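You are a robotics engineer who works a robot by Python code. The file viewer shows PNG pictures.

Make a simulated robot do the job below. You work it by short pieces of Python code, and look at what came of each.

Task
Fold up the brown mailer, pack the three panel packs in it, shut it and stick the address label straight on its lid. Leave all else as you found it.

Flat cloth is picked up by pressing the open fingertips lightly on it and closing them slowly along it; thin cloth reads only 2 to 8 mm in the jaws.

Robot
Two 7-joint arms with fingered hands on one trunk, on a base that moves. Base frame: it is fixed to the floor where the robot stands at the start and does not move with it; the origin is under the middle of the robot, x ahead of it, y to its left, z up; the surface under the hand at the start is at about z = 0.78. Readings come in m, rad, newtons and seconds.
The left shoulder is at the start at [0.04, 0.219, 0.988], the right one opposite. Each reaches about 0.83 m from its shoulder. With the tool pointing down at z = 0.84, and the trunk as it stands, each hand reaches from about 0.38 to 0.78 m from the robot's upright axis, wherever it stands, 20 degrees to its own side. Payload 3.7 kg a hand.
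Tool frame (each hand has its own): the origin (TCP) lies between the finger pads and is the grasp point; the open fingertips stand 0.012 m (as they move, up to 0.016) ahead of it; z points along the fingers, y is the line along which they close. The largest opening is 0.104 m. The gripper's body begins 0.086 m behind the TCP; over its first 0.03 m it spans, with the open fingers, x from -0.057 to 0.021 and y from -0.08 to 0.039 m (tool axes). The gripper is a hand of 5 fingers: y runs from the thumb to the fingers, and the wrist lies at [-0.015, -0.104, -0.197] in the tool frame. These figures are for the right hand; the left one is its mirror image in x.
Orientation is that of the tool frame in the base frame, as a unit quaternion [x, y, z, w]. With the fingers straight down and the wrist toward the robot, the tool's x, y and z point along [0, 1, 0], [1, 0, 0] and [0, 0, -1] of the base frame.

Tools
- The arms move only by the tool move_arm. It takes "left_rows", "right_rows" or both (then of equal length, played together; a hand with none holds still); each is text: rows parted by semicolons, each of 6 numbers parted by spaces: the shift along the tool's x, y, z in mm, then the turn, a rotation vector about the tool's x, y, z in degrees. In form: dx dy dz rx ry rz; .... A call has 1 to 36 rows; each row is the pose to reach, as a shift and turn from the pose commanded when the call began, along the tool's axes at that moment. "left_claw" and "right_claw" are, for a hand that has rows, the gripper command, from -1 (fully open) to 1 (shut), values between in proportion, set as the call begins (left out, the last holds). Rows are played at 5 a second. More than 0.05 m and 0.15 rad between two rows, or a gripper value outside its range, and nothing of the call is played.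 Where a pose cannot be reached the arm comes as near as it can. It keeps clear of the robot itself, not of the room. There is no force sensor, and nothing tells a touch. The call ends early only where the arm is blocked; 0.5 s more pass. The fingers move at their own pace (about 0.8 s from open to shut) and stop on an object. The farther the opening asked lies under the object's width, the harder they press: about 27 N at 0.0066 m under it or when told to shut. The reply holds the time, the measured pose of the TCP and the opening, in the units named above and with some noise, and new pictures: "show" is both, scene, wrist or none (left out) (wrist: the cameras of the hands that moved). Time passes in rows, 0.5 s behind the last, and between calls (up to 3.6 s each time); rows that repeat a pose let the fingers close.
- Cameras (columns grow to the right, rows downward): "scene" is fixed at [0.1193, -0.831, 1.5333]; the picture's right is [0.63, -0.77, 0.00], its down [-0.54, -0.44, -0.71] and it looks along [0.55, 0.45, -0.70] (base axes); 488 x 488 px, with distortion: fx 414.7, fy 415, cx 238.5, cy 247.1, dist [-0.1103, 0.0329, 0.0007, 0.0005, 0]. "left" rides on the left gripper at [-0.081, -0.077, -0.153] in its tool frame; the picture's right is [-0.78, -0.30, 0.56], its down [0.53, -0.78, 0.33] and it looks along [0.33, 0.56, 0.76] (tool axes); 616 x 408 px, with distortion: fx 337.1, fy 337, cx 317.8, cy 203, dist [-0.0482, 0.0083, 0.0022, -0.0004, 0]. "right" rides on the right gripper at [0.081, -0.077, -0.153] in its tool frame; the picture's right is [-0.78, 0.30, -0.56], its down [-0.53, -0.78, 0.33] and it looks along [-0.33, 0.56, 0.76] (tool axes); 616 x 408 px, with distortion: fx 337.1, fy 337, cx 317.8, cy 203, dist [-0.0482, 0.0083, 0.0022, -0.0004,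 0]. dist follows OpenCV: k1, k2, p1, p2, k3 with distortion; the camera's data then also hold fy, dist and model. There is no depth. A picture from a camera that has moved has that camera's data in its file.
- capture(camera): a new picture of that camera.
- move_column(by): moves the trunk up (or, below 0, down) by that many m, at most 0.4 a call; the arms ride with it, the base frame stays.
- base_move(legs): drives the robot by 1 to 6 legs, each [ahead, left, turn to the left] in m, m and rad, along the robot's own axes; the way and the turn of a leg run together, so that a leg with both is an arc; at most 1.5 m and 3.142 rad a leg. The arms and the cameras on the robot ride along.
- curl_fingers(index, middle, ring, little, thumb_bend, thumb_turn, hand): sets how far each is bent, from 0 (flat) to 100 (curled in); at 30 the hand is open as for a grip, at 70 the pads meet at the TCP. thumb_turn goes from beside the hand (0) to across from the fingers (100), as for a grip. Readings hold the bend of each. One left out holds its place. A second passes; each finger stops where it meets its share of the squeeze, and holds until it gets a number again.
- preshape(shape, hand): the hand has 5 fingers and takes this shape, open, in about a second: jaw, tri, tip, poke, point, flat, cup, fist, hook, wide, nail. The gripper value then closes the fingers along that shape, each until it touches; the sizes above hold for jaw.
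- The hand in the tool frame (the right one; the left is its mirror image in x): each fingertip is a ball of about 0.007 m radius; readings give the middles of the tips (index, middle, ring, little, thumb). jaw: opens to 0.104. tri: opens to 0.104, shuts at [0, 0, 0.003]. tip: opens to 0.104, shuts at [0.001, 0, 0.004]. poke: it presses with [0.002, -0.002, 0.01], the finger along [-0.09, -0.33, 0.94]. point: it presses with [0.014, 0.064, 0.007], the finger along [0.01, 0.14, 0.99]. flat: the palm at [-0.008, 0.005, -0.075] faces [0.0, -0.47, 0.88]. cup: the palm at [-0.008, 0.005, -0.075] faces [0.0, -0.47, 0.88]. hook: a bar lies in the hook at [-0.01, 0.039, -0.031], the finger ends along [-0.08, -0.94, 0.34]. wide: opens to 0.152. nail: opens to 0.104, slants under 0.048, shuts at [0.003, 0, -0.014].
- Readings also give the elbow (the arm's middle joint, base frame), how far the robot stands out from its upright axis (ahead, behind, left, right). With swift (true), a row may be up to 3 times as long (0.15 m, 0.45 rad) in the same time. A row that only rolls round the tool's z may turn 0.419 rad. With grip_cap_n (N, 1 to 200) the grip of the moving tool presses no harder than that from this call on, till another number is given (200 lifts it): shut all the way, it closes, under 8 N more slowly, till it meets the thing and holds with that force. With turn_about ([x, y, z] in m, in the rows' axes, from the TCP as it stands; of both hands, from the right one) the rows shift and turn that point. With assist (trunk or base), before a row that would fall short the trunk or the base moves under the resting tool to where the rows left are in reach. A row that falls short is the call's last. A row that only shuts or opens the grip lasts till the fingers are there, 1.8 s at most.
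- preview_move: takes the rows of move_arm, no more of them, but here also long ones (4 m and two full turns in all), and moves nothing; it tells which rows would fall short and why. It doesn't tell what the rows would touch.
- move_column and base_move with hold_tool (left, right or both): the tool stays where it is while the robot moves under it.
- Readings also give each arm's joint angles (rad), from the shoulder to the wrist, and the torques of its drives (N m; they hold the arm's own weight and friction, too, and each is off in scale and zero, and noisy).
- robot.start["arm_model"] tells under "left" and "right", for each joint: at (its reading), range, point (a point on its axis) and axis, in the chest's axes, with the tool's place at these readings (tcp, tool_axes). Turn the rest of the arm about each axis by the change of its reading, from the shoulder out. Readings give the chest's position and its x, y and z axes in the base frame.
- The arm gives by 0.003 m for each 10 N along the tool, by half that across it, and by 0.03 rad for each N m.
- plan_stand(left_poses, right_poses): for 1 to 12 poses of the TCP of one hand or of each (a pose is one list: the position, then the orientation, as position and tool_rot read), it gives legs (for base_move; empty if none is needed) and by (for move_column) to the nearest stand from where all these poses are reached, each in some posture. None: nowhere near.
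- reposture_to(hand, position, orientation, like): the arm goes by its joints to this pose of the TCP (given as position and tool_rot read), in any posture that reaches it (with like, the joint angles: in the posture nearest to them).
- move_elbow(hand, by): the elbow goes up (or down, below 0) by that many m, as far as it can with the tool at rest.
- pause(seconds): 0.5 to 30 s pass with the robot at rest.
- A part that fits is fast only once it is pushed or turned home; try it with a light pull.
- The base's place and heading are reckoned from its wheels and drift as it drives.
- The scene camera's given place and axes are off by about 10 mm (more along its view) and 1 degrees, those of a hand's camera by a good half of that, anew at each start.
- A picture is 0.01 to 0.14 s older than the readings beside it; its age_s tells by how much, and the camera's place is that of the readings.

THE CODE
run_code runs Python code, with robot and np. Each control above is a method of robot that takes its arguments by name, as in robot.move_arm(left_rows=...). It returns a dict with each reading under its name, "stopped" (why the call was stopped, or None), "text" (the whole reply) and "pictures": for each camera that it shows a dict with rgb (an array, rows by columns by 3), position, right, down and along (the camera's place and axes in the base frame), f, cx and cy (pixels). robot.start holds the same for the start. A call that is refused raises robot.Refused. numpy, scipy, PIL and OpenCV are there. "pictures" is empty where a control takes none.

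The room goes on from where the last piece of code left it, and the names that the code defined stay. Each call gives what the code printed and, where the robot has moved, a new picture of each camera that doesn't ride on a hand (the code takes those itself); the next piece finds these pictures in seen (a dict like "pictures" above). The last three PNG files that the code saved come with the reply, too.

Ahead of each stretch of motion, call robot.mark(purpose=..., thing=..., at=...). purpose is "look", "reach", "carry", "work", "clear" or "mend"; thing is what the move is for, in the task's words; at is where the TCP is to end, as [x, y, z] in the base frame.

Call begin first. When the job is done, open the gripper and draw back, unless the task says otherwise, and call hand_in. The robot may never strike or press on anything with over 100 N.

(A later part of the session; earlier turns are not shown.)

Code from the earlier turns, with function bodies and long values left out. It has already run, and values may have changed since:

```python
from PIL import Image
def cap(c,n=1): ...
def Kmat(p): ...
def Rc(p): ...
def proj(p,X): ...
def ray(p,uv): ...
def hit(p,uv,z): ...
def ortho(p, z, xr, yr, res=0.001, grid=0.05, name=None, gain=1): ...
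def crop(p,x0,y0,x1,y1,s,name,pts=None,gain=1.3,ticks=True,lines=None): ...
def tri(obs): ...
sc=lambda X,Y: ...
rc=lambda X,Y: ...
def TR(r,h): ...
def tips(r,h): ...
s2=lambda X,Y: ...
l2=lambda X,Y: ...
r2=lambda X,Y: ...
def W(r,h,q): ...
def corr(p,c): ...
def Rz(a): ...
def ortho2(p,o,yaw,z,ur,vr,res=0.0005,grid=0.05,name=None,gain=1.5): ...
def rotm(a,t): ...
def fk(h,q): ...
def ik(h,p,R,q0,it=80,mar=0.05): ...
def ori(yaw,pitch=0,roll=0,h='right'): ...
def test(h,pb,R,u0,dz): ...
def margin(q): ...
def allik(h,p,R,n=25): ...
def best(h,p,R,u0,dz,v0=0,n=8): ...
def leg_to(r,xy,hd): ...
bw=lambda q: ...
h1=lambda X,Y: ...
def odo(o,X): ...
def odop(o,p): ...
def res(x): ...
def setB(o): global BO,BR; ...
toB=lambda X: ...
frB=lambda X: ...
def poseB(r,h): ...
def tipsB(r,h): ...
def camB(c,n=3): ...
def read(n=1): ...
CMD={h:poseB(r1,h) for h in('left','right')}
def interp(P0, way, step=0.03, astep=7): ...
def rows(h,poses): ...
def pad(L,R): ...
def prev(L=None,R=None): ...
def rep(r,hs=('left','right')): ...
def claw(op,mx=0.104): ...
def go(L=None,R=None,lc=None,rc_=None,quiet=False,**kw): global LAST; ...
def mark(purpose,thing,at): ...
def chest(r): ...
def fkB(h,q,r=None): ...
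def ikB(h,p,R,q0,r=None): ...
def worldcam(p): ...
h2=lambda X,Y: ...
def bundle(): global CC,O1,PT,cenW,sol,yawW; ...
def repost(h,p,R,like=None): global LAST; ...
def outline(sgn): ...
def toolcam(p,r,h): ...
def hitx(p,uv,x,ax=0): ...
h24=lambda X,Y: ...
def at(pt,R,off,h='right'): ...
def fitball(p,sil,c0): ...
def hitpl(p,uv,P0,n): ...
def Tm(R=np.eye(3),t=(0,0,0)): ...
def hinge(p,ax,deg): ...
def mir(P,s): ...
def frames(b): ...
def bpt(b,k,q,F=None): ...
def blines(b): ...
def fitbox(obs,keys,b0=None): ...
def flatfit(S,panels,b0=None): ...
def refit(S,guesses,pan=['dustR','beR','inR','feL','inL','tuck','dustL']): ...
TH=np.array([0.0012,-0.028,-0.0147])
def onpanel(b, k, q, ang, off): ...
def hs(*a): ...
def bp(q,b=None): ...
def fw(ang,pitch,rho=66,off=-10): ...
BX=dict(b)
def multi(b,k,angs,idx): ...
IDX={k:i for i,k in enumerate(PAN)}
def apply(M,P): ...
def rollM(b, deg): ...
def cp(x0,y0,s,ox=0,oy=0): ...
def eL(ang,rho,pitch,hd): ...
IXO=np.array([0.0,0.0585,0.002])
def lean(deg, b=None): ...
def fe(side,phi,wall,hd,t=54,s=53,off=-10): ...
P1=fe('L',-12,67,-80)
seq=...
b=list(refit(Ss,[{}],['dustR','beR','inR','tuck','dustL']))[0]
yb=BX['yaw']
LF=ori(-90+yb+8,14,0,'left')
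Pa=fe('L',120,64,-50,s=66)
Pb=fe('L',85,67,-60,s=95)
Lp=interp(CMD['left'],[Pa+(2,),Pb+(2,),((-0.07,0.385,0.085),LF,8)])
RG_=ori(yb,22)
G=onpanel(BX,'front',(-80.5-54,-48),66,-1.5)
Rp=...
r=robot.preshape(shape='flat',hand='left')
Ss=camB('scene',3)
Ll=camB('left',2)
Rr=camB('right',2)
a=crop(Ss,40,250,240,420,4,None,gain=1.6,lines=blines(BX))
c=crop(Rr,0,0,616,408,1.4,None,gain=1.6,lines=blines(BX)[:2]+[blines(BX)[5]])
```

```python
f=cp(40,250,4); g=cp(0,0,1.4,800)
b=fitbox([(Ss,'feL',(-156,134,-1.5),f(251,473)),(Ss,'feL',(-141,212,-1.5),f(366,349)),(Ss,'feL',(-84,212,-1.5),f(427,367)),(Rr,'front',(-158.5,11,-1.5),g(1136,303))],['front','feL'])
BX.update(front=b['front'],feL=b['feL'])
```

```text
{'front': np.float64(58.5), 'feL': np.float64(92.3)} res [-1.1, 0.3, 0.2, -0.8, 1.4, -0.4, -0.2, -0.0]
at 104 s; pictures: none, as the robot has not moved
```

```python
MID=np.array([-0.0111,0.1039,-0.0155])   # flat hand, middle tip (right-hand sign)
LF=ori(-90+yb+8,14,0,'left')
def fl(q,R=None): return at(bp(q),LF if R is None else R,MID,'left')
mark('work','brown mailer',G+[0,0,0.05])
Rp=[CMD['right']]*4+interp(CMD['right'],[(G+[0.006,0,0.055],ori(yb,16),4)])
Lp=interp(CMD['left'],[fl((12,335,70))+(4,),fl((12,322,22))+(4,)])
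prev(Lp,Rp)
r=go(L=Lp,R=Rp,rc_=1); print(r['left_fingertips'])
Ss=camB('scene',3); Ll=camB('left',2)
b=dict(BX,z=45,tilt=6.6)
a=crop(Ss,20,230,240,420,4,None,gain=1.6,lines=blines(b)); c=crop(Ll,0,0,616,408,1.4,None,gain=1.6,lines=blines(b))
Image.fromarray(hs(a,c)).save('a.png')
```

```text
every row is in reach
left fingertips at the last pose, as now bent (base frame): [[0.386, -0.185, 0.809], [0.409, -0.194, 0.806], [0.43, -0.178, 0.803], [0.45, -0.149, 0.807], [0.346, -0.143, 0.822]]
right fingertips at the last pose, as now bent (base frame): [[0.339, -0.557, 0.901], [0.339, -0.574, 0.9], [0.337, -0.59, 0.903], [0.329, -0.605, 0.922], [0.225, -0.557, 0.87]]
left p [-99.  379.6 -20.5] err [-0.5  1.2 -2.3] [-0.  -0.1 -0. ] open 0.0002 q [ 0.79  0.92 -0.57  1.    1.91 -1.52 -1.51] elb [-407.  467.  154.]
   tips [[-91.3, 292.3, 26.5], [-65.8, 285.8, 25.2], [-46.7, 300.5, 26.4], [-30.9, 329.3, 33.6], [-129.5, 328.9, 38.8]] tq [12.4 12.3  3.1  3.4  1.4 -0.  -0.1]
right p [-142.7  -92.7  104.5] err [ 0.1 -0.3  0.8] [-0.1 -0.2 -0.2] open 0.0224 q [ 1.51  0.73 -1.58  2.3   0.57 -1.49  1.52] elb [-321. -413.  265.]
   tips [[-127.5, -85.5, 104.5], [-125.0, -102.9, 105.1], [-118.7, -118.8, 110.6], [-127.0, -134.9, 120.0], [-161.7, -94.6, 96.3]] tq [12.4  0.3  5.7  0.2 -1.   0.1  0. ]
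[[-0.0121, 0.0956, -0.0245], [0.0113, 0.1069, -0.0203], [0.0332, 0.0975, -0.0239], [0.0551, 0.0755, -0.0368], [-0.041, 0.0556, -0.0472]]
at 107 s; pictures: scene, a.png
```

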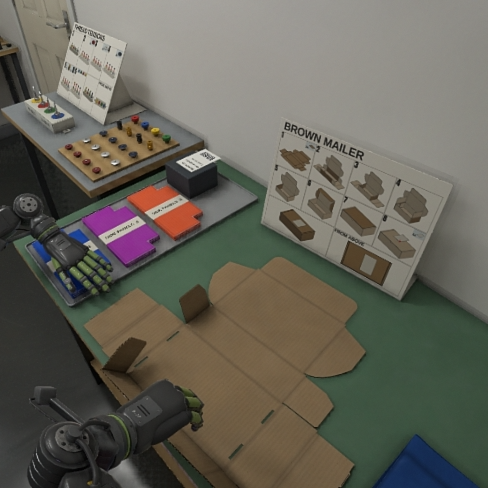

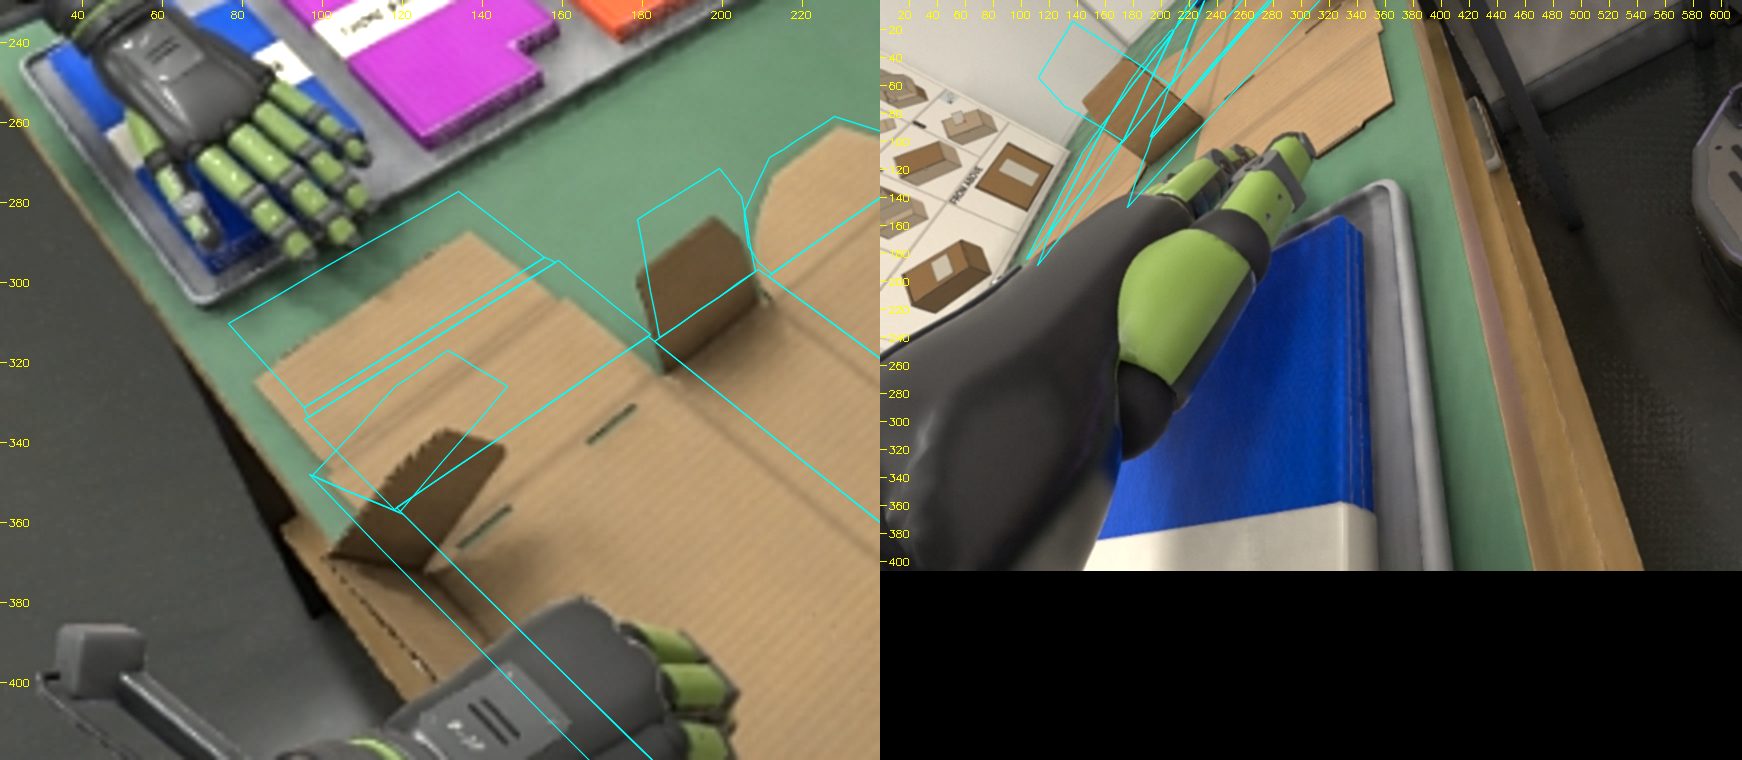

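```python
RG_=ori(yb,25); G=onpanel(BX,'front',(-80.5-54,-48),60,-1.5)
mark('mend','brown mailer front wall',G)
r=go(R=interp(CMD['right'],[(G-RG_[:,2]*0.045,RG_,3),(G,RG_,3)]),rc_=claw(0.045))
r=go(R=[CMD['right']],rc_=1)
mark('work','brown mailer',G+[0,0,0.055])
r=go(R=interp(CMD['right'],[(G+[0.008,0,0.058],ori(yb,18),4)]))
Ss=camB('scene',3); Ll=camB('left',2)
b=dict(BX,z=47,tilt=7)
a=crop(Ss,20,230,240,420,4,None,gain=1.6,lines=blines(b)); c=crop(Ll,0,0,616,408,1.4,None,gain=1.6,lines=blines(b))
Image.fromarray(hs(a,c)).save('a.png')
```

```text
right p [-153.8  -92.1   45.1] err [-0.   0.8 -0.9] [-0.1 -0.1  0. ] open 0.0433 q [ 1.32  0.74 -1.75  2.35  0.11 -1.5   1.66] elb [-332. -416.  223.]
   tips [[-126.6, -83.4, 53.3], [-125.3, -100.2, 53.2], [-123.9, -117.7, 57.1], [-126.2, -132.5, 69.4], [-179.1, -94.0, 29.7]] tq [11.8  0.6  5.2  1.9 -1.1 -0.1  0.1]
right p [-153.4  -92.    45.6] err [ 0.4  0.8 -0.4] [-0.1 -0.1  0.2] open 0.0 q [ 1.32  0.74 -1.75  2.35  0.11 -1.5   1.66] elb [-332. -416.  223.]
   tips [[-149.1, -85.7, 43.5], [-147.3, -103.5, 45.6], [-148.7, -120.3, 47.0], [-152.6, -135.6, 57.4], [-159.3, -91.9, 39.8]] tq [12.   1.   4.9  1.6 -1.  -0.1  0.2]
right p [-145.6  -92.9  104.1] err [ 0.2 -0.1  0.1] [ 0.1 -0.1 -0.1] open 0.0 q [ 1.5   0.74 -1.59  2.33  0.52 -1.5   1.54] elb [-324. -412.  263.]
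   tips [[-139.6, -87.0, 102.1], [-140.0, -103.5, 103.1], [-141.0, -120.4, 105.0], [-145.3, -135.5, 116.5], [-153.0, -92.8, 100.6]] tq [13.  -0.4  6.   0.6 -1.2 -0.   0.1]
at 112 s; pictures: scene, a.png
```

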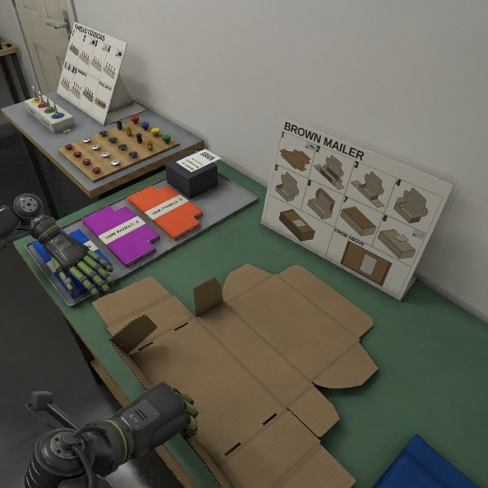

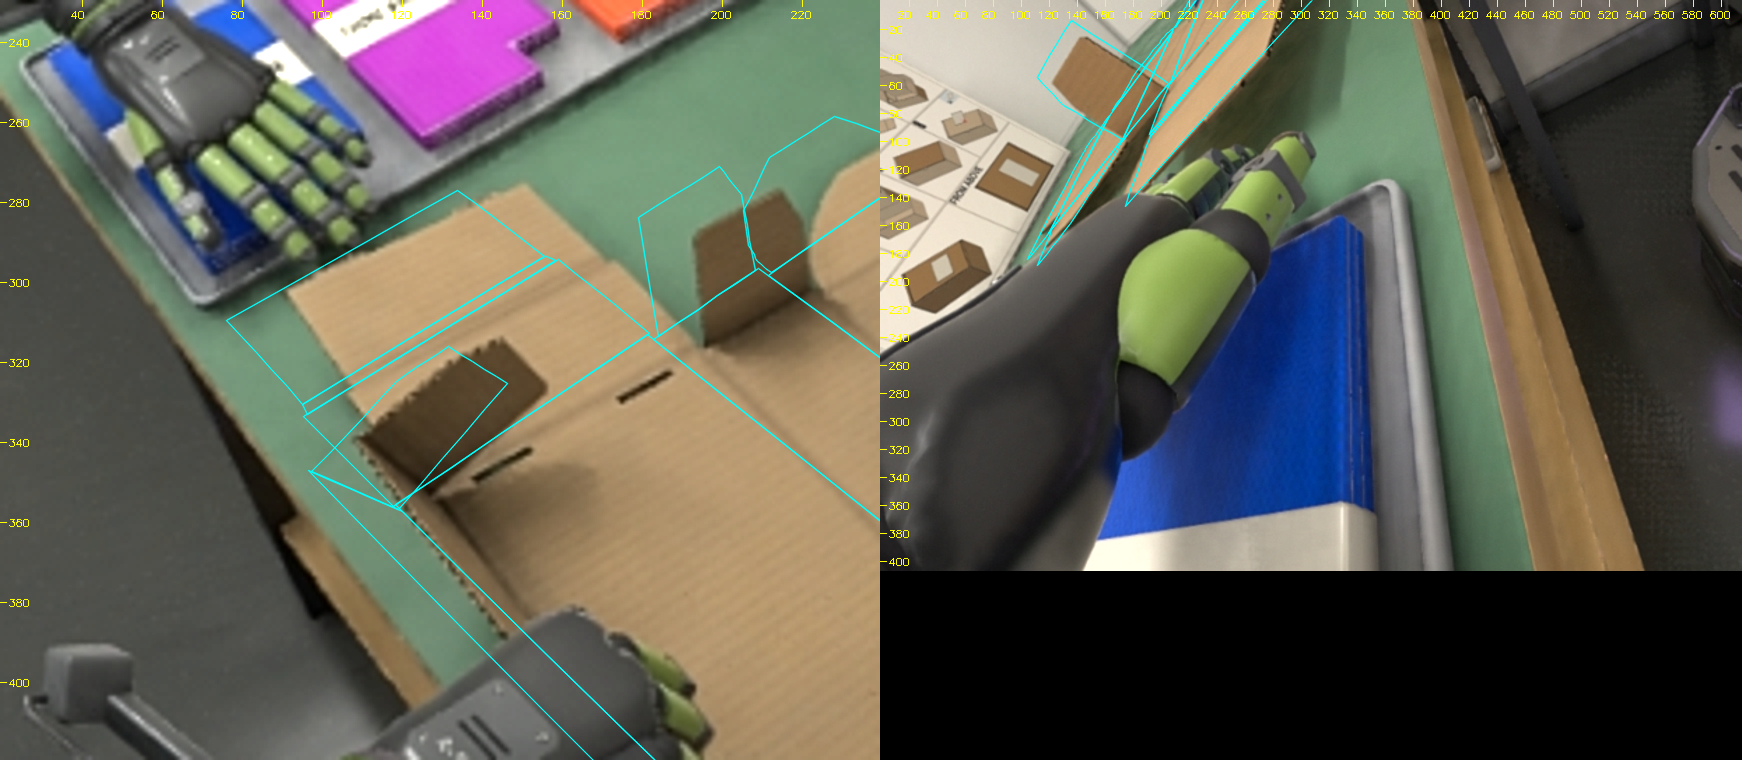

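```python
f=cp(20,230,4); g=cp(0,0,1.4,880)
ob=[(Ss,'base',q,f(*p)) for q,p in [((-60,131.3),(473,479)),((-26.3,131.3),(532,450)),((26.3,131.3),(619,401)),((60,131.3),(672,374)),((83.3,135.5),(705,348))]]
ob+=[(Ss,'inL',(76,298.5),f(526,183)),(Ss,'inL',(-75.5,298.5),f(286,289)),(Ss,'dustR',(286,-196),(377.5,370.5)),(Ss,'base',(60,-131.3),(277,412.5)),(Ss,'base',(-60,-131.3),(225.5,455)),(Ss,'beR',(141,-212),(338,419))]
bl=fitbox(ob,['u','v','yaw','z','tilt','roll'],dict(BX,yaw=-3,tilt=7,z=47))
print(bpt(bl,'inL',[(-75,298),(0,298),(75,298)])*1000,bpt(bl,'base',[(-80,139),(-80,-139)])*1000,bpt(bl,'inR',[(-75,-298),(75,-298)])*1000)
```

```text
{'u': np.float64(-47.9), 'v': np.float64(-47.1), 'yaw': np.float64(-1.1), 'z': np.float64(42.1), 'tilt': np.float64(8.2), 'roll': np.float64(0.3)} res [0.2, 0.5, 0.2, -0.3, 0.2, -0.0, 0.3, -0.6, -0.3, -0.2, -0.2, -0.1, -0.1, 0.4, -0.5, 0.3, -0.4, 0.4, -0.4, -0.3, 1.7, -0.1]
[[-116.082  252.302   54.341]
 [ -41.86   250.852   43.67 ]
 [  32.363  249.403   33.   ]] [[-124.258   93.434   54.194]
 [-129.902 -184.505   52.694]] [[-128.181 -343.567   51.124]
 [  20.265 -346.466   29.784]]
at 112 s; pictures: none, as the robot has not moved
```

```python
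MID=np.array([-0.0113,0.1069,-0.0203])
LF=ori(-85,14,0,'left')
Lp=interp(CMD['left'],[at((-0.045,0.268,0.025),LF,MID,'left')+(2,),at((-0.042,0.215,0.024),LF,MID,'left')+(3,)])
Rp=[CMD['right']]*5+interp(CMD['right'],[(G+[0.0,0.025,0.001],ori(yb+2,24),4)])
mark('reach','brown mailer left side flap',Lp[-1][0])
r=go(L=Lp,R=Rp)
Ss=camB('scene',3); Ll=camB('left',2)
b=dict(BX,u=-54,v=-22,yaw=1)
a=crop(Ss,40,230,380,488,3,None,gain=1.6,lines=blines(b)); c=crop(Ll,0,0,616,408,1.3,None,gain=1.6,lines=blines(b))
Image.fromarray(hs(a,c)).save('a.png')
```

```text
left p [-61.8 313.4 -22.9] err [ 0.   0.9 -1.3] [-0.  -0.1  0.1] open 0.0002 q [ 0.94  0.71 -0.64  0.85  1.8  -1.58 -1.56] elb [-351.  421.  151.]
   tips [[-64.9, 225.9, 24.9], [-43.3, 217.2, 21.5], [-20.9, 227.9, 24.0], [-1.3, 254.2, 31.2], [-99.0, 267.3, 36.3]] tq [15.6  7.2  2.6  4.   1.7 -0.1 -0.1]
right p [-154.2  -68.2   48.8] err [-0.4 -0.3  1.8] [ 0.1 -0.3 -0. ] open 0.0 q [ 1.34  0.66 -1.74  2.32  0.15 -1.52  1.65] elb [-315. -398.  221.]
   tips [[-147.2, -62.9, 46.4], [-148.2, -78.5, 48.3], [-149.8, -94.3, 48.9], [-153.6, -110.8, 60.8], [-161.2, -68.2, 44.5]] tq [10.7 -0.5  4.   1.6 -0.4  0.3  0. ]
at 114 s; pictures: scene, a.png
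```

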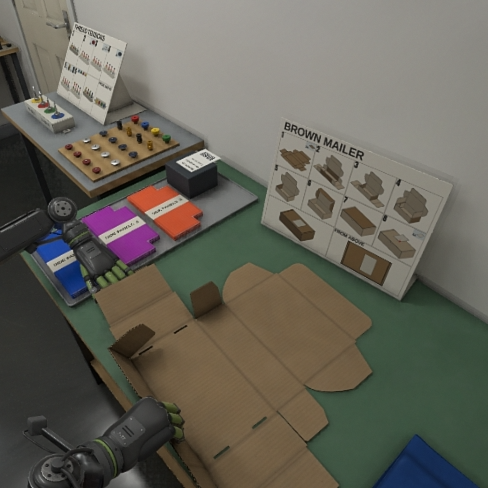

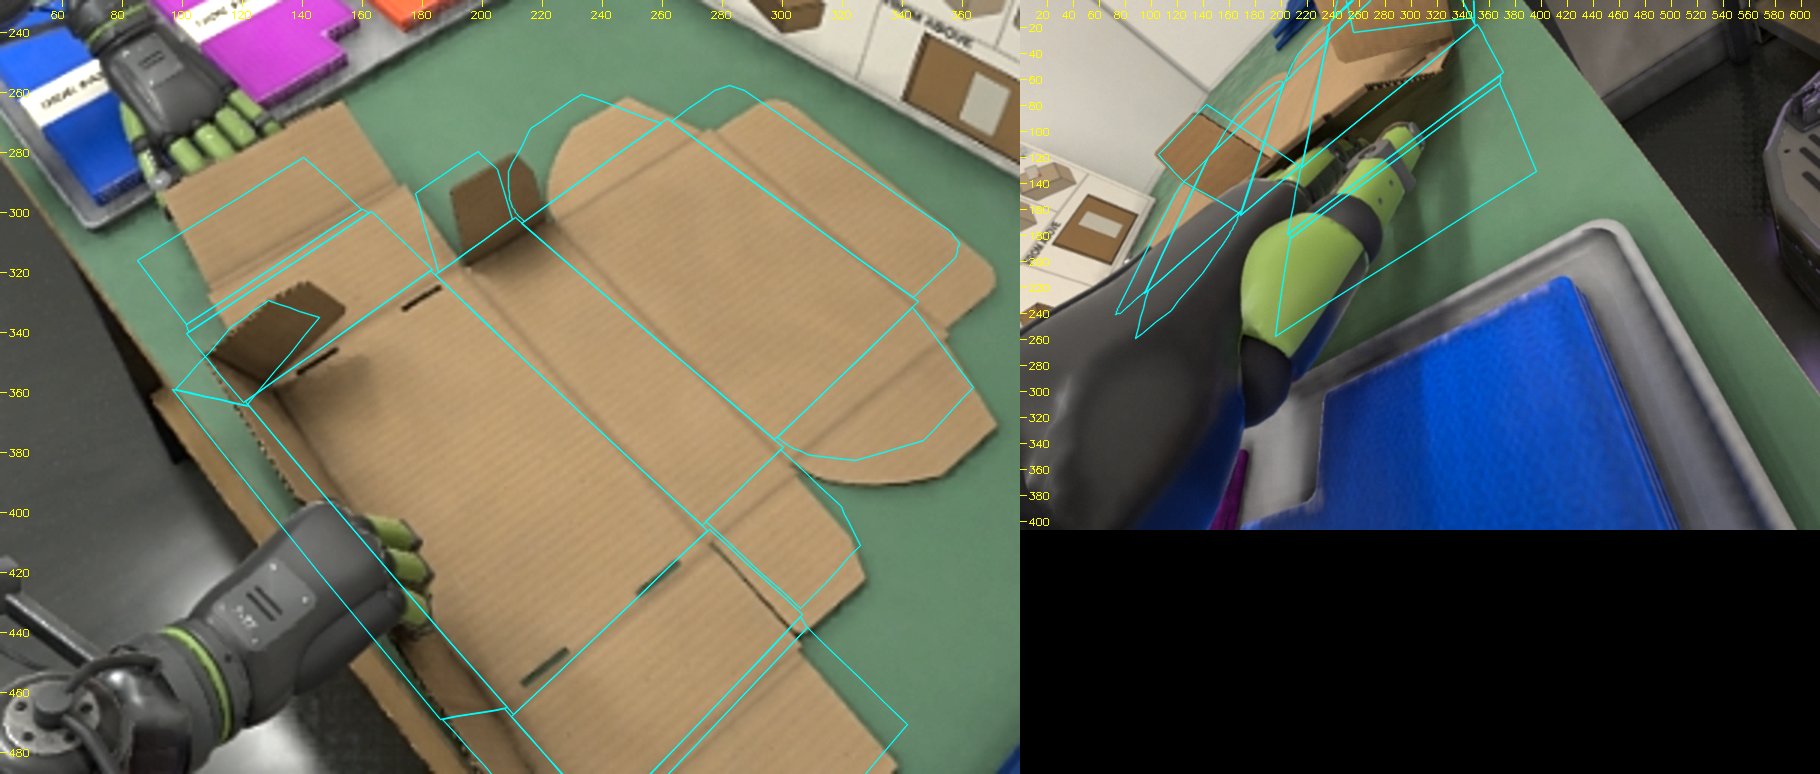

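```python
HRR=ori(-4,-1); HP=np.array([-0.130,-0.078,-0.002])
mark('reach','brown mailer',HP)
p0=CMD['right'][0]
Rp=interp(CMD['right'],[(p0,None,2),((-0.138,-0.075,0.042),ori(0,6),3),((-0.130,-0.078,0.018),HRR,2),(HP,HRR,3)])
r=go(R=Rp,rc_=-1); rep(r,['left'])
Ss=camB('scene',3); Ll=camB('left',2)
b=list(refit(Ss,[dict(u=-50,v=-33,yaw=-4)],['dustR','beR','inR','tuck','dustL']))[0]
BX.update(u=b['u'],v=b['v'],yaw=b['yaw']); yb=BX['yaw']; BX.update(outL=15,topL=5,inL=5,front=70)
a=crop(Ss,40,230,380,488,3,None,gain=1.6,lines=blines(BX))
Image.fromarray(a).save('a.png')
```

```text
right p [-128.6  -77.2    7.6] err [1.4 0.8 9.6] [-0.  -2.3 -0.1] open 0.0932 q [ 1.36  0.57 -1.61  2.    0.68 -1.48  1.56] elb [-298. -372.  228.]
   tips [[-69.4, -75.2, 6.5], [-72.5, -92.3, 5.7], [-70.9, -109.9, 8.4], [-76.6, -124.1, 26.9], [-187.3, -71.4, 4.6]] tq [ 5.8  0.8 -0.2 -0.8  1.3  0.2  0. ]
left p [-63.8 313.1 -20.4] err [-1.9  0.6  1.2] [-0.1 -0.1  0.2] open 0.0002 q [ 0.95  0.71 -0.64  0.84  1.8  -1.58 -1.56] elb [-353.  420.  151.]
   tips [[-68.2, 225.1, 26.4], [-44.3, 216.5, 24.0], [-22.9, 227.7, 26.7], [-3.3, 254.1, 33.9], [-101.0, 267.2, 38.9]] tq [14.8  7.4  2.7  4.5  1.7 -0.1 -0.1]
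[-42.12 -30.91  -2.92] 0.71
at 122 s; pictures: scene, a.png
```

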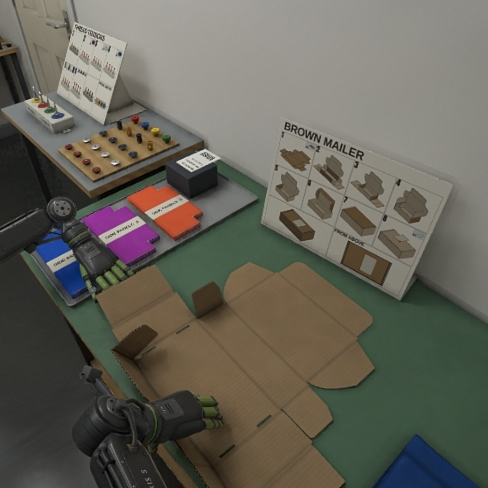

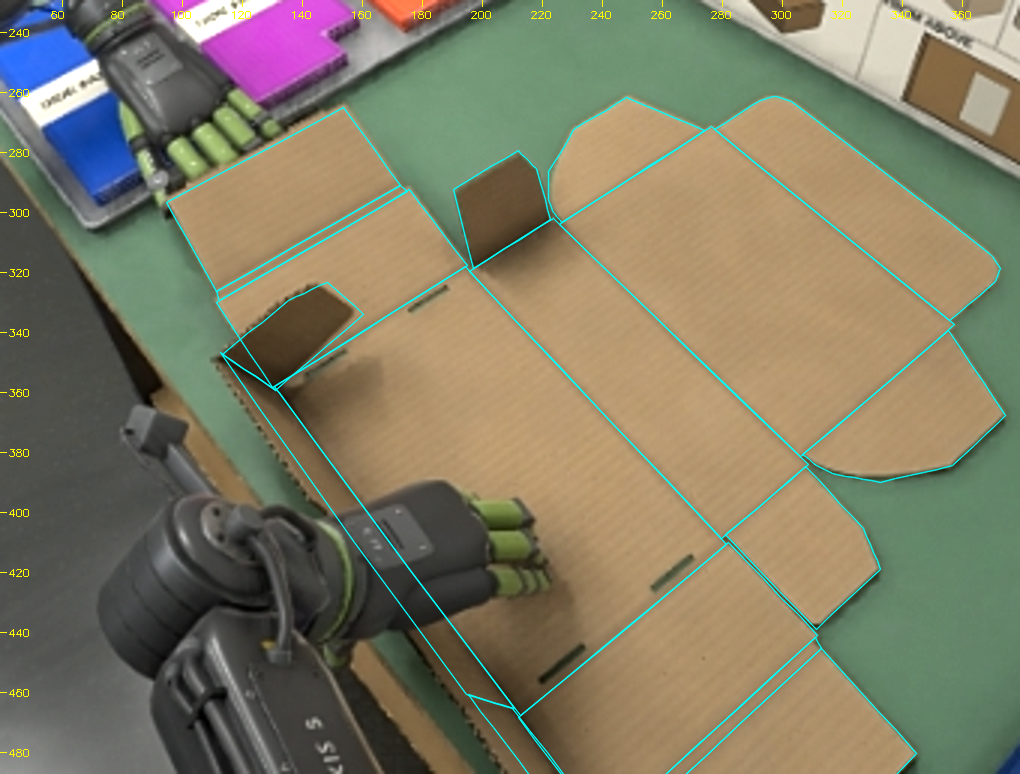

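```python
def oL(a,pitch=14,rho=62,hd=8,bu=-5): return at(onpanel(BX,'outL',(bu,139+rho),a,-10),ori(-90+yb+hd,pitch,0,'left'),MID,'left')
Lp=interp(CMD['left'],[oL(32,14,64)+(3,)]+[oL(a,14-(a-32)/8,64-(a-32)/25)+(1,) for a in (43,54,65,76,87,97,106)])
prev(L=Lp); mark('work','brown mailer left side wall',Lp[-1][0])
r=go(L=Lp); rep(r,['right'])
Ss=camB('scene',2); Rr=camB('right',2)
b=list(refit(Ss,[{}],['dustR','beR','inR','tuck','dustL']))[0]; b.update(outL=105,topL=8,inL=8,feL=110)
a=crop(Ss,70,230,270,400,4,None,gain=1.6,lines=[blines(b)[IDX[k]] for k in('outL','inL','front','feL')]); c=crop(Rr,0,0,400,300,2,None,gain=1.6)
Image.fromarray(hs(a,c)).save('a.png')
```

```text
every row is in reach
left fingertips at the last pose, as now bent (base frame): [[0.387, -0.369, 0.848], [0.409, -0.378, 0.841], [0.431, -0.373, 0.848], [0.454, -0.351, 0.86], [0.359, -0.325, 0.868]]
left p [-62.2 207.1  33.8] err [-1.3  2.7  1.5] [ 0.1 -0.1  0.1] open 0.0002 q [ 1.02  0.66 -0.75  1.24  1.66 -1.48 -1.09] elb [-335.  407.  159.]
   tips [[-64.7, 112.2, 66.5], [-41.7, 105.3, 60.8], [-20.6, 115.2, 65.7], [-0.9, 140.1, 76.8], [-98.5, 152.1, 85.4]] tq [15.4  2.5  3.6  5.   2.   0.5 -0.1]
right p [-128.2  -78.1    7.5] err [ 1.8 -0.1  9.5] [-0.3 -2.7 -0.3] open 0.0946 q [ 1.36  0.57 -1.61  2.    0.67 -1.48  1.56] elb [-300. -373.  224.]
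   tips [[-68.9, -76.2, 6.8], [-69.5, -93.2, 6.0], [-70.6, -110.9, 8.9], [-76.4, -125.1, 27.4], [-186.2, -73.4, 5.3]] tq [ 6.5  0.5  0.5 -1.1  1.4  0.5 -0. ]
[-39.61 -30.58  -2.75] 0.69
at 127 s; pictures: scene, a.png
```

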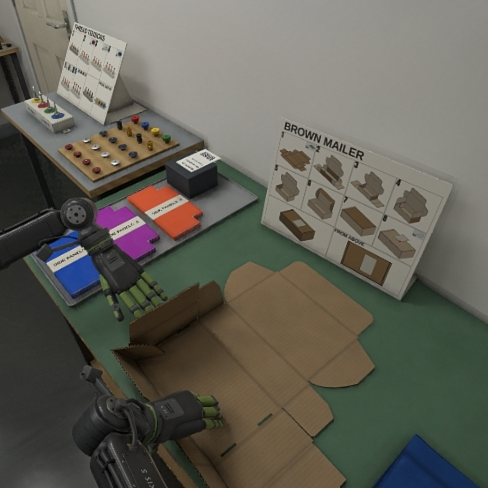

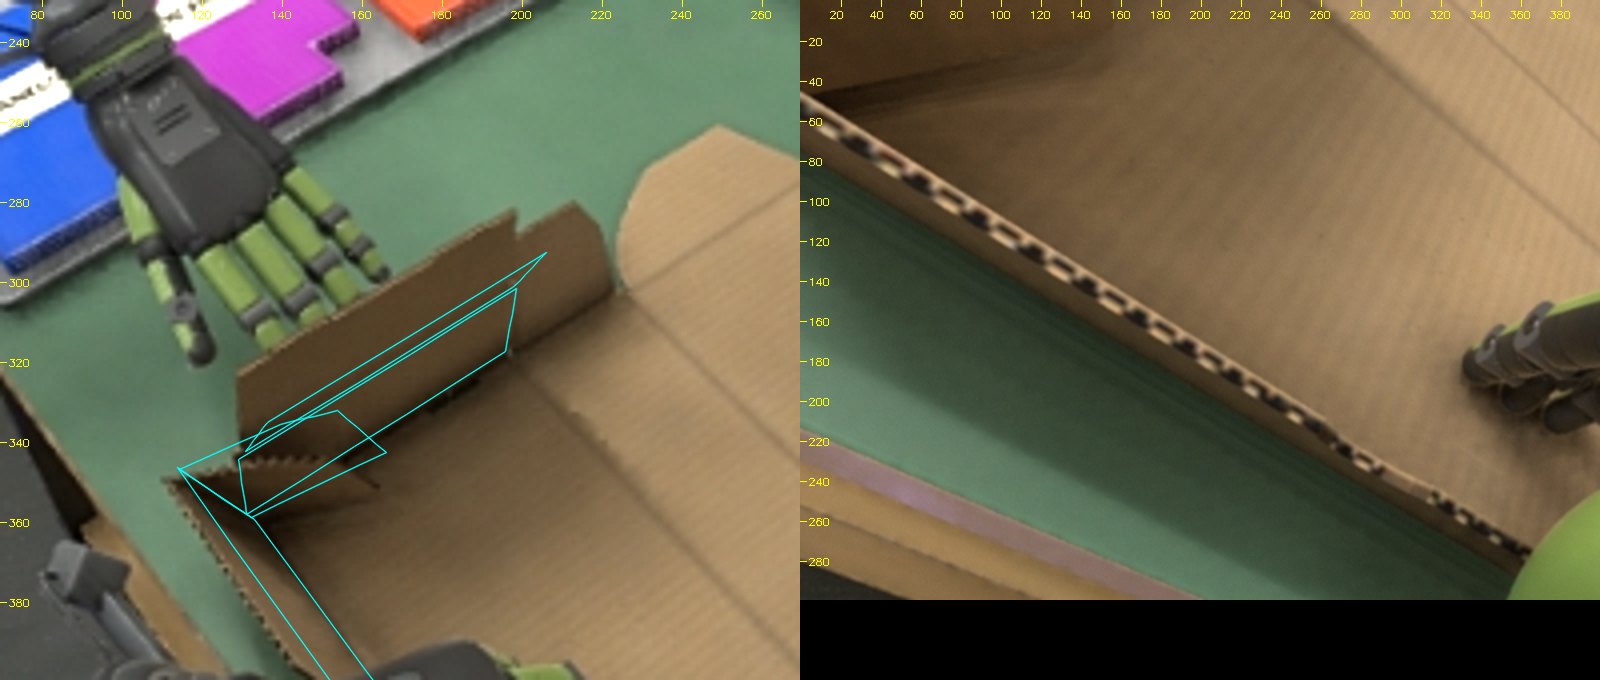

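```python
BX.update(u=b['u'],v=b['v'],yaw=b['yaw']); yb=BX['yaw']
Lp=interp(CMD['left'],[oL(a,8,62)+(1,) for a in (90,72,55)]+[at(bp((-10,275,55)),ori(-82,10,0,'left'),MID,'left')+(3,),at(bp((-60,300,150)),ori(-65,8,0,'left'),MID,'left')+(3,)])
prev(L=Lp); mark('clear','brown mailer left side wall',Lp[-1][0])
r=go(L=Lp)
r=robot.preshape(shape='jaw',hand='left'); LAST=r
Ss=camB('scene',3); Ll=camB('left',2)
b=dict(BX,outL=50,topL=4,inL=4,feL=92,front=62)
a=crop(Ss,70,230,270,400,4,None,gain=1.6,lines=[blines(b)[IDX[k]] for k in('outL','inL','front','feL')]); c=crop(Ll,0,0,616,408,1.5,None,gain=1.6,lines=[blines(b)[IDX[k]] for k in('outL','inL','front','feL')])
Image.fromarray(hs(a,c)).save('a.png')
```

```text
every row is in reach
left fingertips at the last pose, as now bent (base frame): [[0.364, -0.202, 0.937], [0.388, -0.206, 0.935], [0.406, -0.19, 0.936], [0.42, -0.161, 0.946], [0.322, -0.169, 0.953]]
left p [-139.8  362.9  113.6] err [-0.9  2.3 -1.4] [-0.4 -0.4 -0.1] open 0.0002 q [ 0.79  1.19 -0.48  1.55  1.92 -1.41 -0.92] elb [-460.  512.  208.]
   tips [[-111.2, 274.9, 152.4], [-87.3, 274.7, 148.8], [-70.7, 292.5, 151.8], [-60.9, 323.2, 161.4], [-157.0, 302.0, 168.4]] tq [10.4 12.4  4.1  1.8  1.   0.4 -0.1]
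at 133 s; pictures: scene, a.png
```

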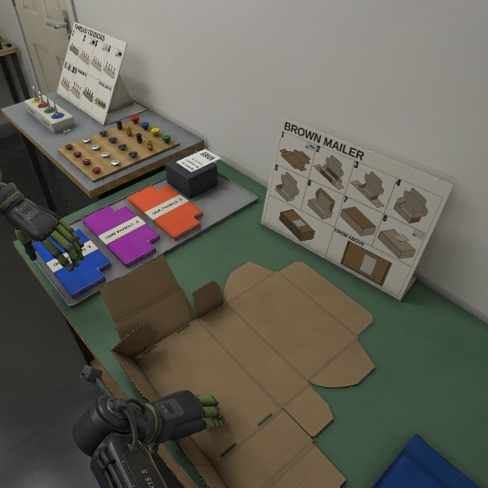

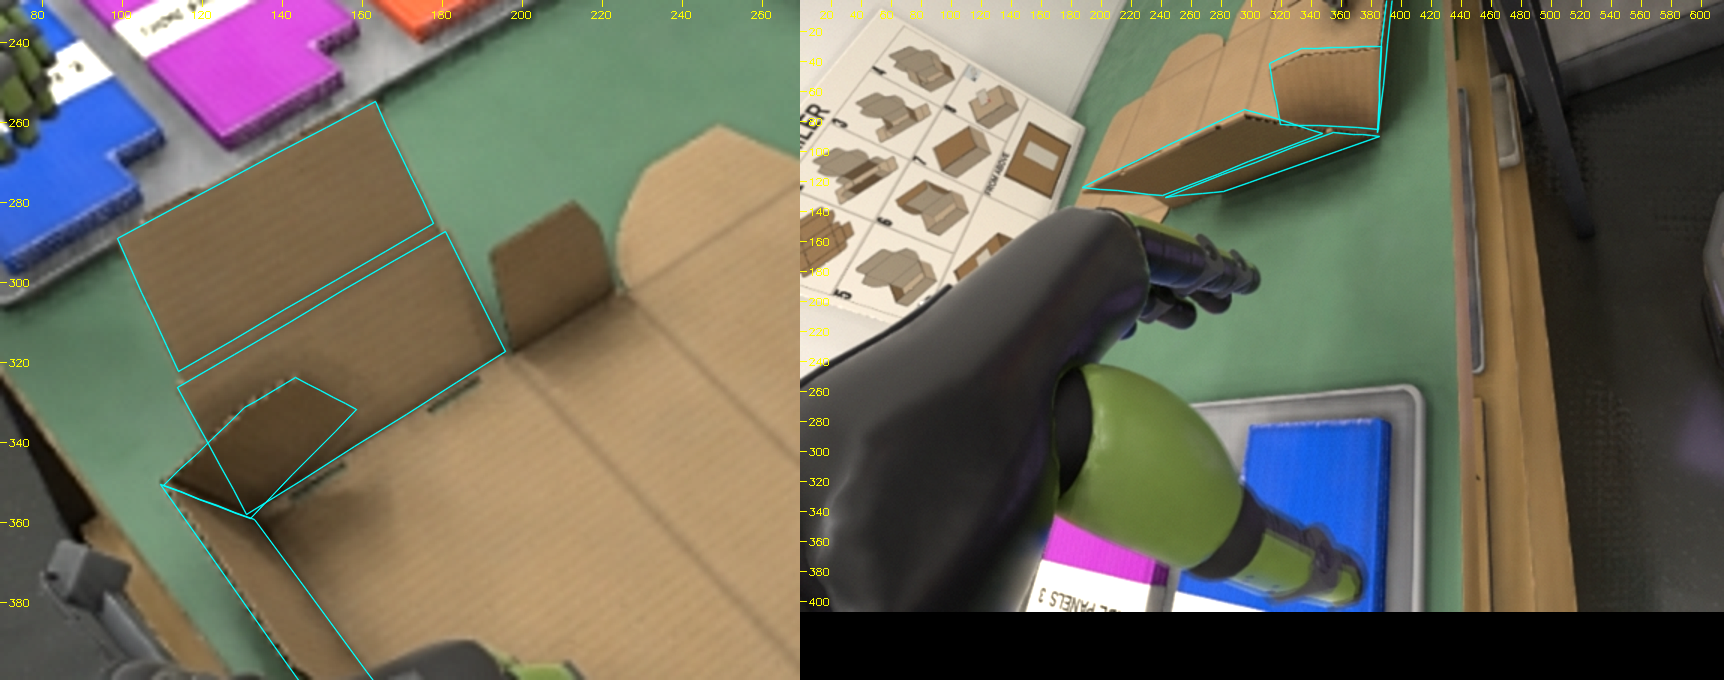

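```python
BX.update(outL=50,topL=4,inL=4,feL=92,front=62)
RE=ori(62,28)
p0=CMD['right'][0]
Rp=interp(CMD['right'],[(p0+[0,-0.002,0.035],None,2),(p0+[0.01,-0.04,0.105],ori(5,5),2),at((0.05,-0.27,0.12),RE,TH)+(8,)])
LG=ori(yb-4,18,0,'left'); G=onpanel(BX,'front',(-80.5-54,46),64,-1.5)
Lp=[CMD['left']]*3+interp(CMD['left'],[((-0.16,0.20,0.17),ori(-40,10,0,'left'),4),(G-LG[:,2]*0.06,LG,5),(G,LG,3)])
prev(Lp,Rp); mark('reach','brown mailer front wall',G)
r=go(L=Lp,R=Rp,lc=claw(0.045))
r=robot.preshape(shape='nail',hand='right'); LAST=r
Ll=camB('left',2); crop(Ll,0,0,616,408,1.2,'a.png',gain=1.6,lines=blines(BX)[:2])
```

```text
every row is in reach
left fingertips at the last pose, as now bent (base frame): [[0.349, -0.467, 0.847], [0.355, -0.45, 0.846], [0.359, -0.434, 0.85], [0.353, -0.418, 0.867], [0.243, -0.432, 0.812]]
right fingertips at the last pose, as now bent (base frame): [[0.494, -0.691, 0.93], [0.508, -0.7, 0.929], [0.521, -0.711, 0.933], [0.527, -0.73, 0.947], [0.437, -0.779, 0.876]]
left p [-144.7   22.2   47.4] err [-1.9  1.8 -0.4] [ 0.1 -0.1  0.1] open 0.0448 q [ 0.92  0.42 -1.22  2.17  0.13 -1.68  1.21] elb [-323.  333.  109.]
   tips [[-116.4, 12.7, 53.3], [-114.3, 29.7, 53.4], [-112.1, 46.5, 56.3], [-112.6, 62.1, 69.2], [-172.0, 25.0, 34.9]] tq [12.2  0.8  3.3  3.7 -0.9  0.2 -0.1]
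right p [  66.3 -245.   118.2] err [ 0.4 -2.4 -1.9] [0.2 0.1 0.1] open 0.0951 q [ 1.36  0.59 -1.08  0.59  2.24 -1.21 -1.32] elb [-299. -377.  238.]
   tips [[85.7, -195.2, 143.8], [101.4, -201.8, 142.9], [116.4, -211.5, 145.9], [123.5, -229.4, 160.3], [41.9, -289.9, 90.4]] tq [17.9  1.6  3.9  2.4  1.1  0.3  0.1]
at 141 s; pictures: scene, a.png
```

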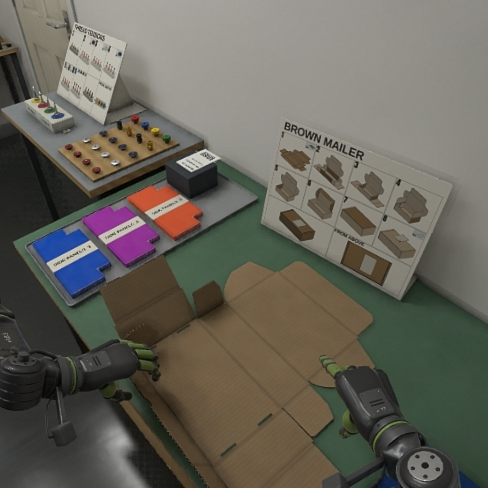

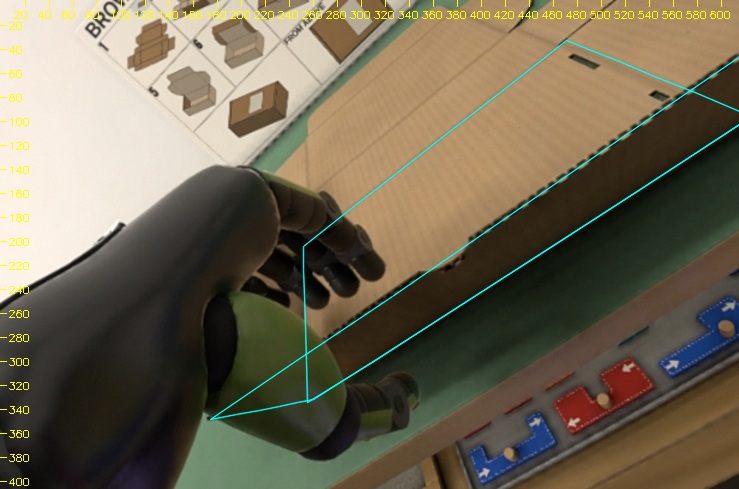

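```python
GL=G.copy()
r=go(L=[CMD['left']],lc=1,quiet=True)
PHI=(GL+[-0.002,0.016,0.092],ori(-10,4,0,'left'))
mark('work','brown mailer',PHI[0])
Lp=interp(CMD['left'],[PHI+(6,)])
Rp=interp(CMD['right'],[at((0.045,-0.27,0.095),RE,TH)+(6,)])
r=go(L=Lp,R=Rp,rc_=claw(0.04))
Ss=camB('scene',3); Rr=camB('right',2)
a=crop(Ss,70,220,390,488,3,None,gain=1.6); c=crop(Rr,0,0,616,408,1.4,None,gain=1.6)
Image.fromarray(hs(a,c)).save('a.png')
```

```text
left p [-145.6   37.9  139.6] err [-0.8  1.5 -0.2] [-0.1 -0.2  0.2] open 0.0 q [ 1.18  0.39 -0.98  2.1   0.7  -1.87  1.08] elb [-283.  326.  182.]
   tips [[-140.5, 31.9, 135.8], [-140.6, 48.5, 136.2], [-138.6, 63.8, 140.8], [-138.2, 80.4, 151.9], [-151.9, 39.2, 137.3]] tq [13.4  0.1  3.4  1.5 -0.7  0.3 -0.1]
right p [  61.5 -243.    94.9] err [ 0.6 -0.3 -0.2] [0.2 0.1 0.1] open 0.0403 q [ 1.31  0.61 -1.06  0.64  2.24 -1.18 -1.34] elb [-307. -383.  223.]
   tips [[68.7, -227.1, 119.2], [57.6, -270.7, 134.0], [68.5, -283.7, 140.7], [75.9, -291.9, 146.3], [44.8, -269.9, 95.5]] tq [17.9  2.   4.   2.   1.   0.3  0.1]
at 147 s; pictures: scene, a.png
```

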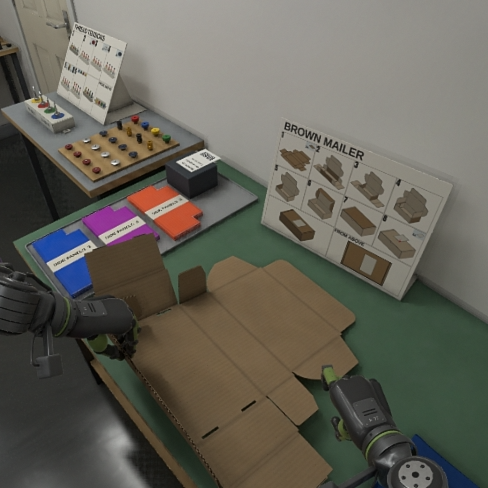

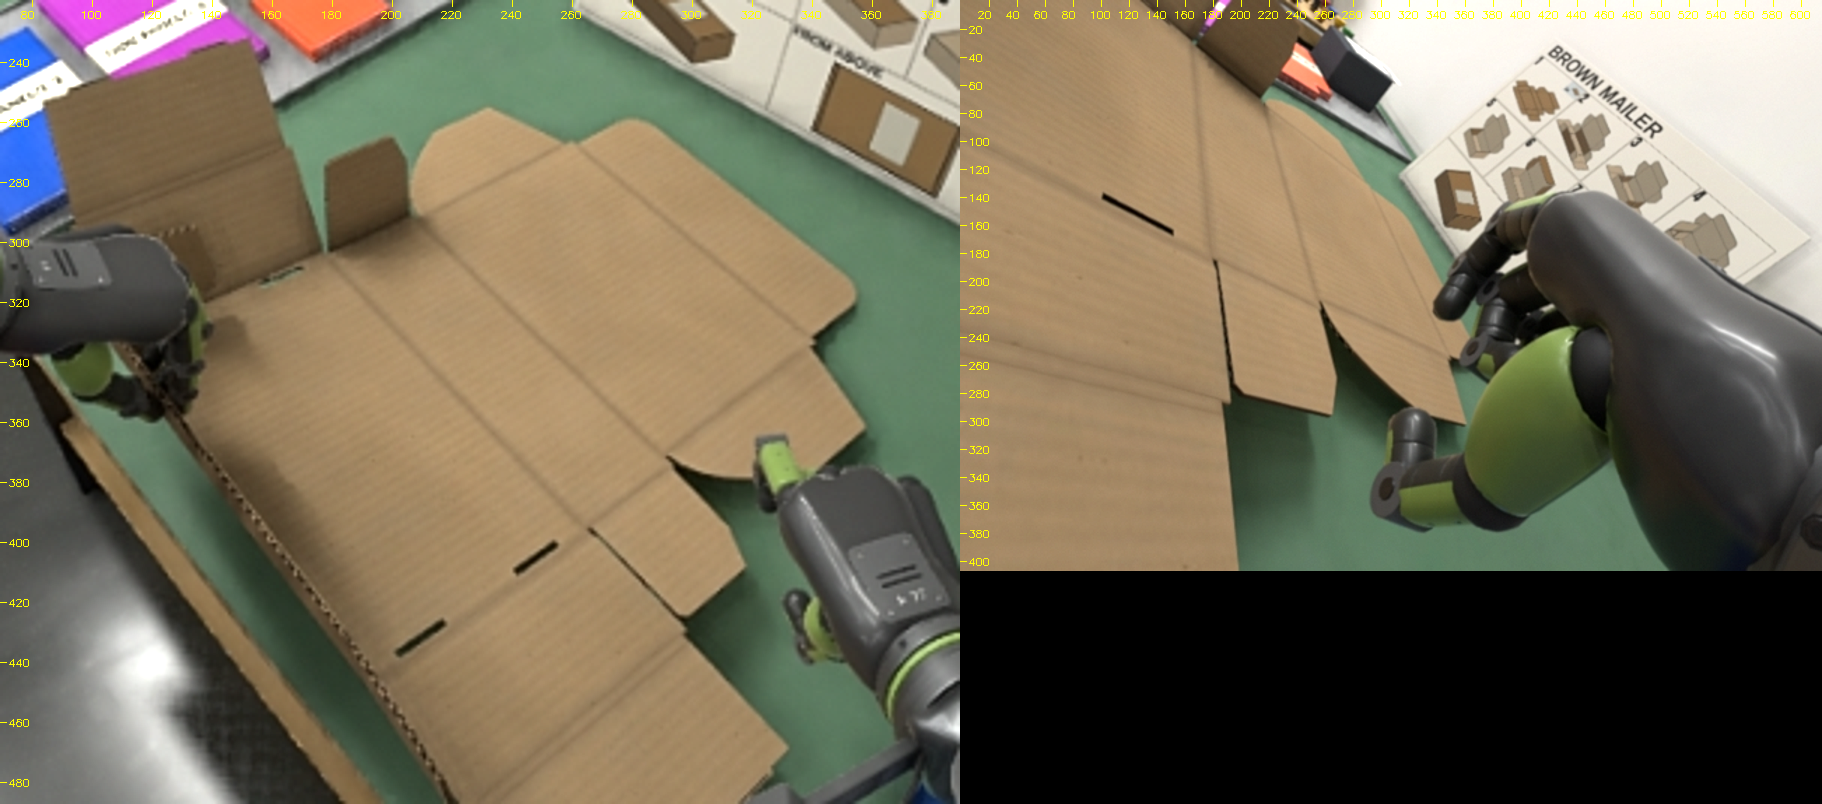

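```python
f=cp(70,220,3); g=cp(0,0,1.4,960)
ob=[(Ss,'base',q,f(*p)) for q,p in [((26.3,131.3),(260,284)),((60,131.3),(302,268)),((60,-131.3),(557,544)),((26.3,-131.3),(515,573)),((-26.3,-131.3),(444,622)),((-60,-131.3),(397,654)),((83.3,-135),(589,528))]]
ob+=[(Ss,'dustL',(286,196),f(488,107)),(Ss,'dustR',(286,-196),f(866,426)),(Ss,'inR',(76,-298.5),f(789,749)),(Ss,'beR',(141,-212),f(746,566)),(Ss,'lid',(317,126),f(575,141)),(Ss,'lid',(317,-126),f(816,343)),(Ss,'lid',(161,-128),f(667,456))]
ob+=[(Rr,'base',(26.3,-131.3),g(1103,196)),(Rr,'base',(60,-131.3),g(1172,232)),(Rr,'base',(83.3,-135.5),g(1215,260)),(Rr,'beR',(141,-212),g(1333,415)),(Rr,'lid',(161,-128),g(1321,301)),(Rr,'dustR',(229,-196),g(1421,407))]
bl=fitbox(ob,['u','v','yaw','z','tilt','roll','back','lid','outR'],dict(BX,yaw=-3,tilt=12,z=70))
print(bpt(bl,'beR',[(85,-212),(141,-212),(120,-134)])*1000,bpt(bl,'inR',[(-75,-298),(75,-298),(78,-222)])*1000)
```

```text
{'u': np.float64(-63.8), 'v': np.float64(-10.1), 'yaw': np.float64(-1.4), 'z': np.float64(69.2), 'tilt': np.float64(12.7), 'roll': np.float64(1.2), 'back': np.float64(2.7), 'lid': np.float64(1.3), 'outR': np.float64(-0.7)} res [0.2, 0.8, -0.1, 0.0, 0.0, -0.9, -0.0, -0.7, 0.1, -0.6, -0.4, -0.1, 0.0, -0.6, -0.4, 0.1, 0.3, 0.3, 0.1, 0.1, 0.3, 0.0, -1.2, 0.0, -0.7, -1.2, 0.3, -0.7, -1.3, -0.3, 0.7, 0.5, -0.0, -0.1, -1.7, 0.3, 0.8, -0.3, 0.6, 4.5]
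[[  12.831 -224.076   46.419]
 [  67.963 -225.507   36.703]
 [  49.597 -147.021   41.964]] [[-146.22  -306.059   77.697]
 [   0.083 -309.71    44.803]
 [   5.454 -233.862   46.591]]
at 147 s; pictures: none, as the robot has not moved
```

```python
mark('reach','brown mailer rear right ear',at((0.046,-0.207,0.028),RE,TH)[0])
Rp=interp(CMD['right'],[at((0.039,-0.247,0.06),RE,TH)+(2,),at((0.038,-0.245,0.028),RE,TH)+(2,),at((0.046,-0.207,0.028),RE,TH)+(2,),at((0.045,-0.205,0.022),RE,TH)+(5,)])
PLOW=(GL+[-0.021,0.016,0.001],ori(-10,16,0,'left'))
Lp=[CMD['left']]*6+interp(CMD['left'],[PLOW+(5,)])
prev(Lp,Rp)
r=go(L=Lp,R=Rp)
HLR=ori(-3,-1,0,'left'); HP=np.array([-0.143,0.038,-0.002])
mark('reach','brown mailer',HP)
p0=CMD['left'][0]
r=go(L=interp(CMD['left'],[(p0,None,2),((-0.150,0.037,0.042),ori(-6,5,0,'left'),3),((-0.143,0.038,0.02),HLR,2),(HP,HLR,3)]),lc=-1); rep(r,['right'])
Ss=camB('scene',3); Rr=camB('right',2)
b=list(refit(Ss,[dict(u=-64,v=-10,yaw=-2)],['dustR','inR','tuck','dustL']))[0]
BX.update(u=b['u'],v=b['v'],yaw=b['yaw']); yb=BX['yaw']; BX['beR']=30
a=crop(Ss,70,220,390,488,2.6,None,gain=1.6,lines=blines(BX)); c=crop(Rr,0,0,616,408,1.4,None,gain=1.6,lines=blines(BX))
Image.fromarray(hs(a,c)).save('a.png')
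```

```text
every row is in reach
left fingertips at the last pose, as now bent (base frame): [[0.282, -0.434, 0.83], [0.285, -0.418, 0.829], [0.289, -0.403, 0.834], [0.289, -0.386, 0.844], [0.272, -0.426, 0.829]]
right fingertips at the last pose, as now bent (base frame): [[0.481, -0.658, 0.831], [0.464, -0.699, 0.846], [0.473, -0.713, 0.852], [0.48, -0.723, 0.857], [0.452, -0.697, 0.807]]
left p [-164.4   37.2   51.4] err [-0.6  0.8  2.6] [-0.1 -0.3  0.1] open 0.0 q [ 0.94  0.5  -1.22  2.27  0.22 -1.67  1.21] elb [-327.  360.  118.]
   tips [[-160.6, 30.0, 48.9], [-158.7, 47.7, 48.7], [-158.6, 63.5, 52.5], [-159.4, 80.1, 63.5], [-170.1, 38.4, 47.8]] tq [10.5  2.9  2.4  1.7 -0.4 -0.  -0.2]
right p [  59.7 -177.9   22.7] err [-1.2 -0.2  0.6] [0.2 0.1 0.1] open 0.0403 q [ 1.17  0.53 -1.08  0.72  2.24 -1.   -1.38] elb [-305. -359.  184.]
   tips [[66.9, -162.0, 47.0], [55.8, -205.7, 61.8], [66.7, -218.6, 68.5], [74.2, -226.9, 74.1], [44.4, -205.3, 23.3]] tq [17.9  1.5  4.9  2.4  1.1  0.4  0. ]
left p [-143.1   37.6    8.4] err [-0.1 -0.4 10.4] [-0.4 -1.7  0.2] open 0.0944 q [ 0.95  0.42 -1.15  2.    0.45 -1.7   1.19] elb [-316.  332.  116.]
   tips [[-85.3, 29.0, 6.8], [-84.3, 46.5, 6.7], [-83.9, 62.1, 9.1], [-84.3, 78.0, 28.1], [-202.7, 40.4, 7.3]] tq [ 5.5  4.5 -1.  -2.2  1.1 -0.3 -0.2]
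right p [  59.9 -177.1   22.8] err [-1.   0.6  0.7] [0.3 0.1 0.3] open 0.0404 q [ 1.17  0.52 -1.08  0.7   2.24 -1.   -1.38] elb [-306. -363.  180.]
   tips [[67.0, -161.2, 47.2], [56.1, -204.9, 61.8], [67.0, -217.9, 68.6], [74.5, -226.1, 74.1], [42.8, -202.8, 22.2]] tq [18.7  1.4  4.5  2.7  1.1  0.1  0.1]
[-68.91  -8.77  -1.35] 0.89
at 157 s; pictures: scene, a.png
```

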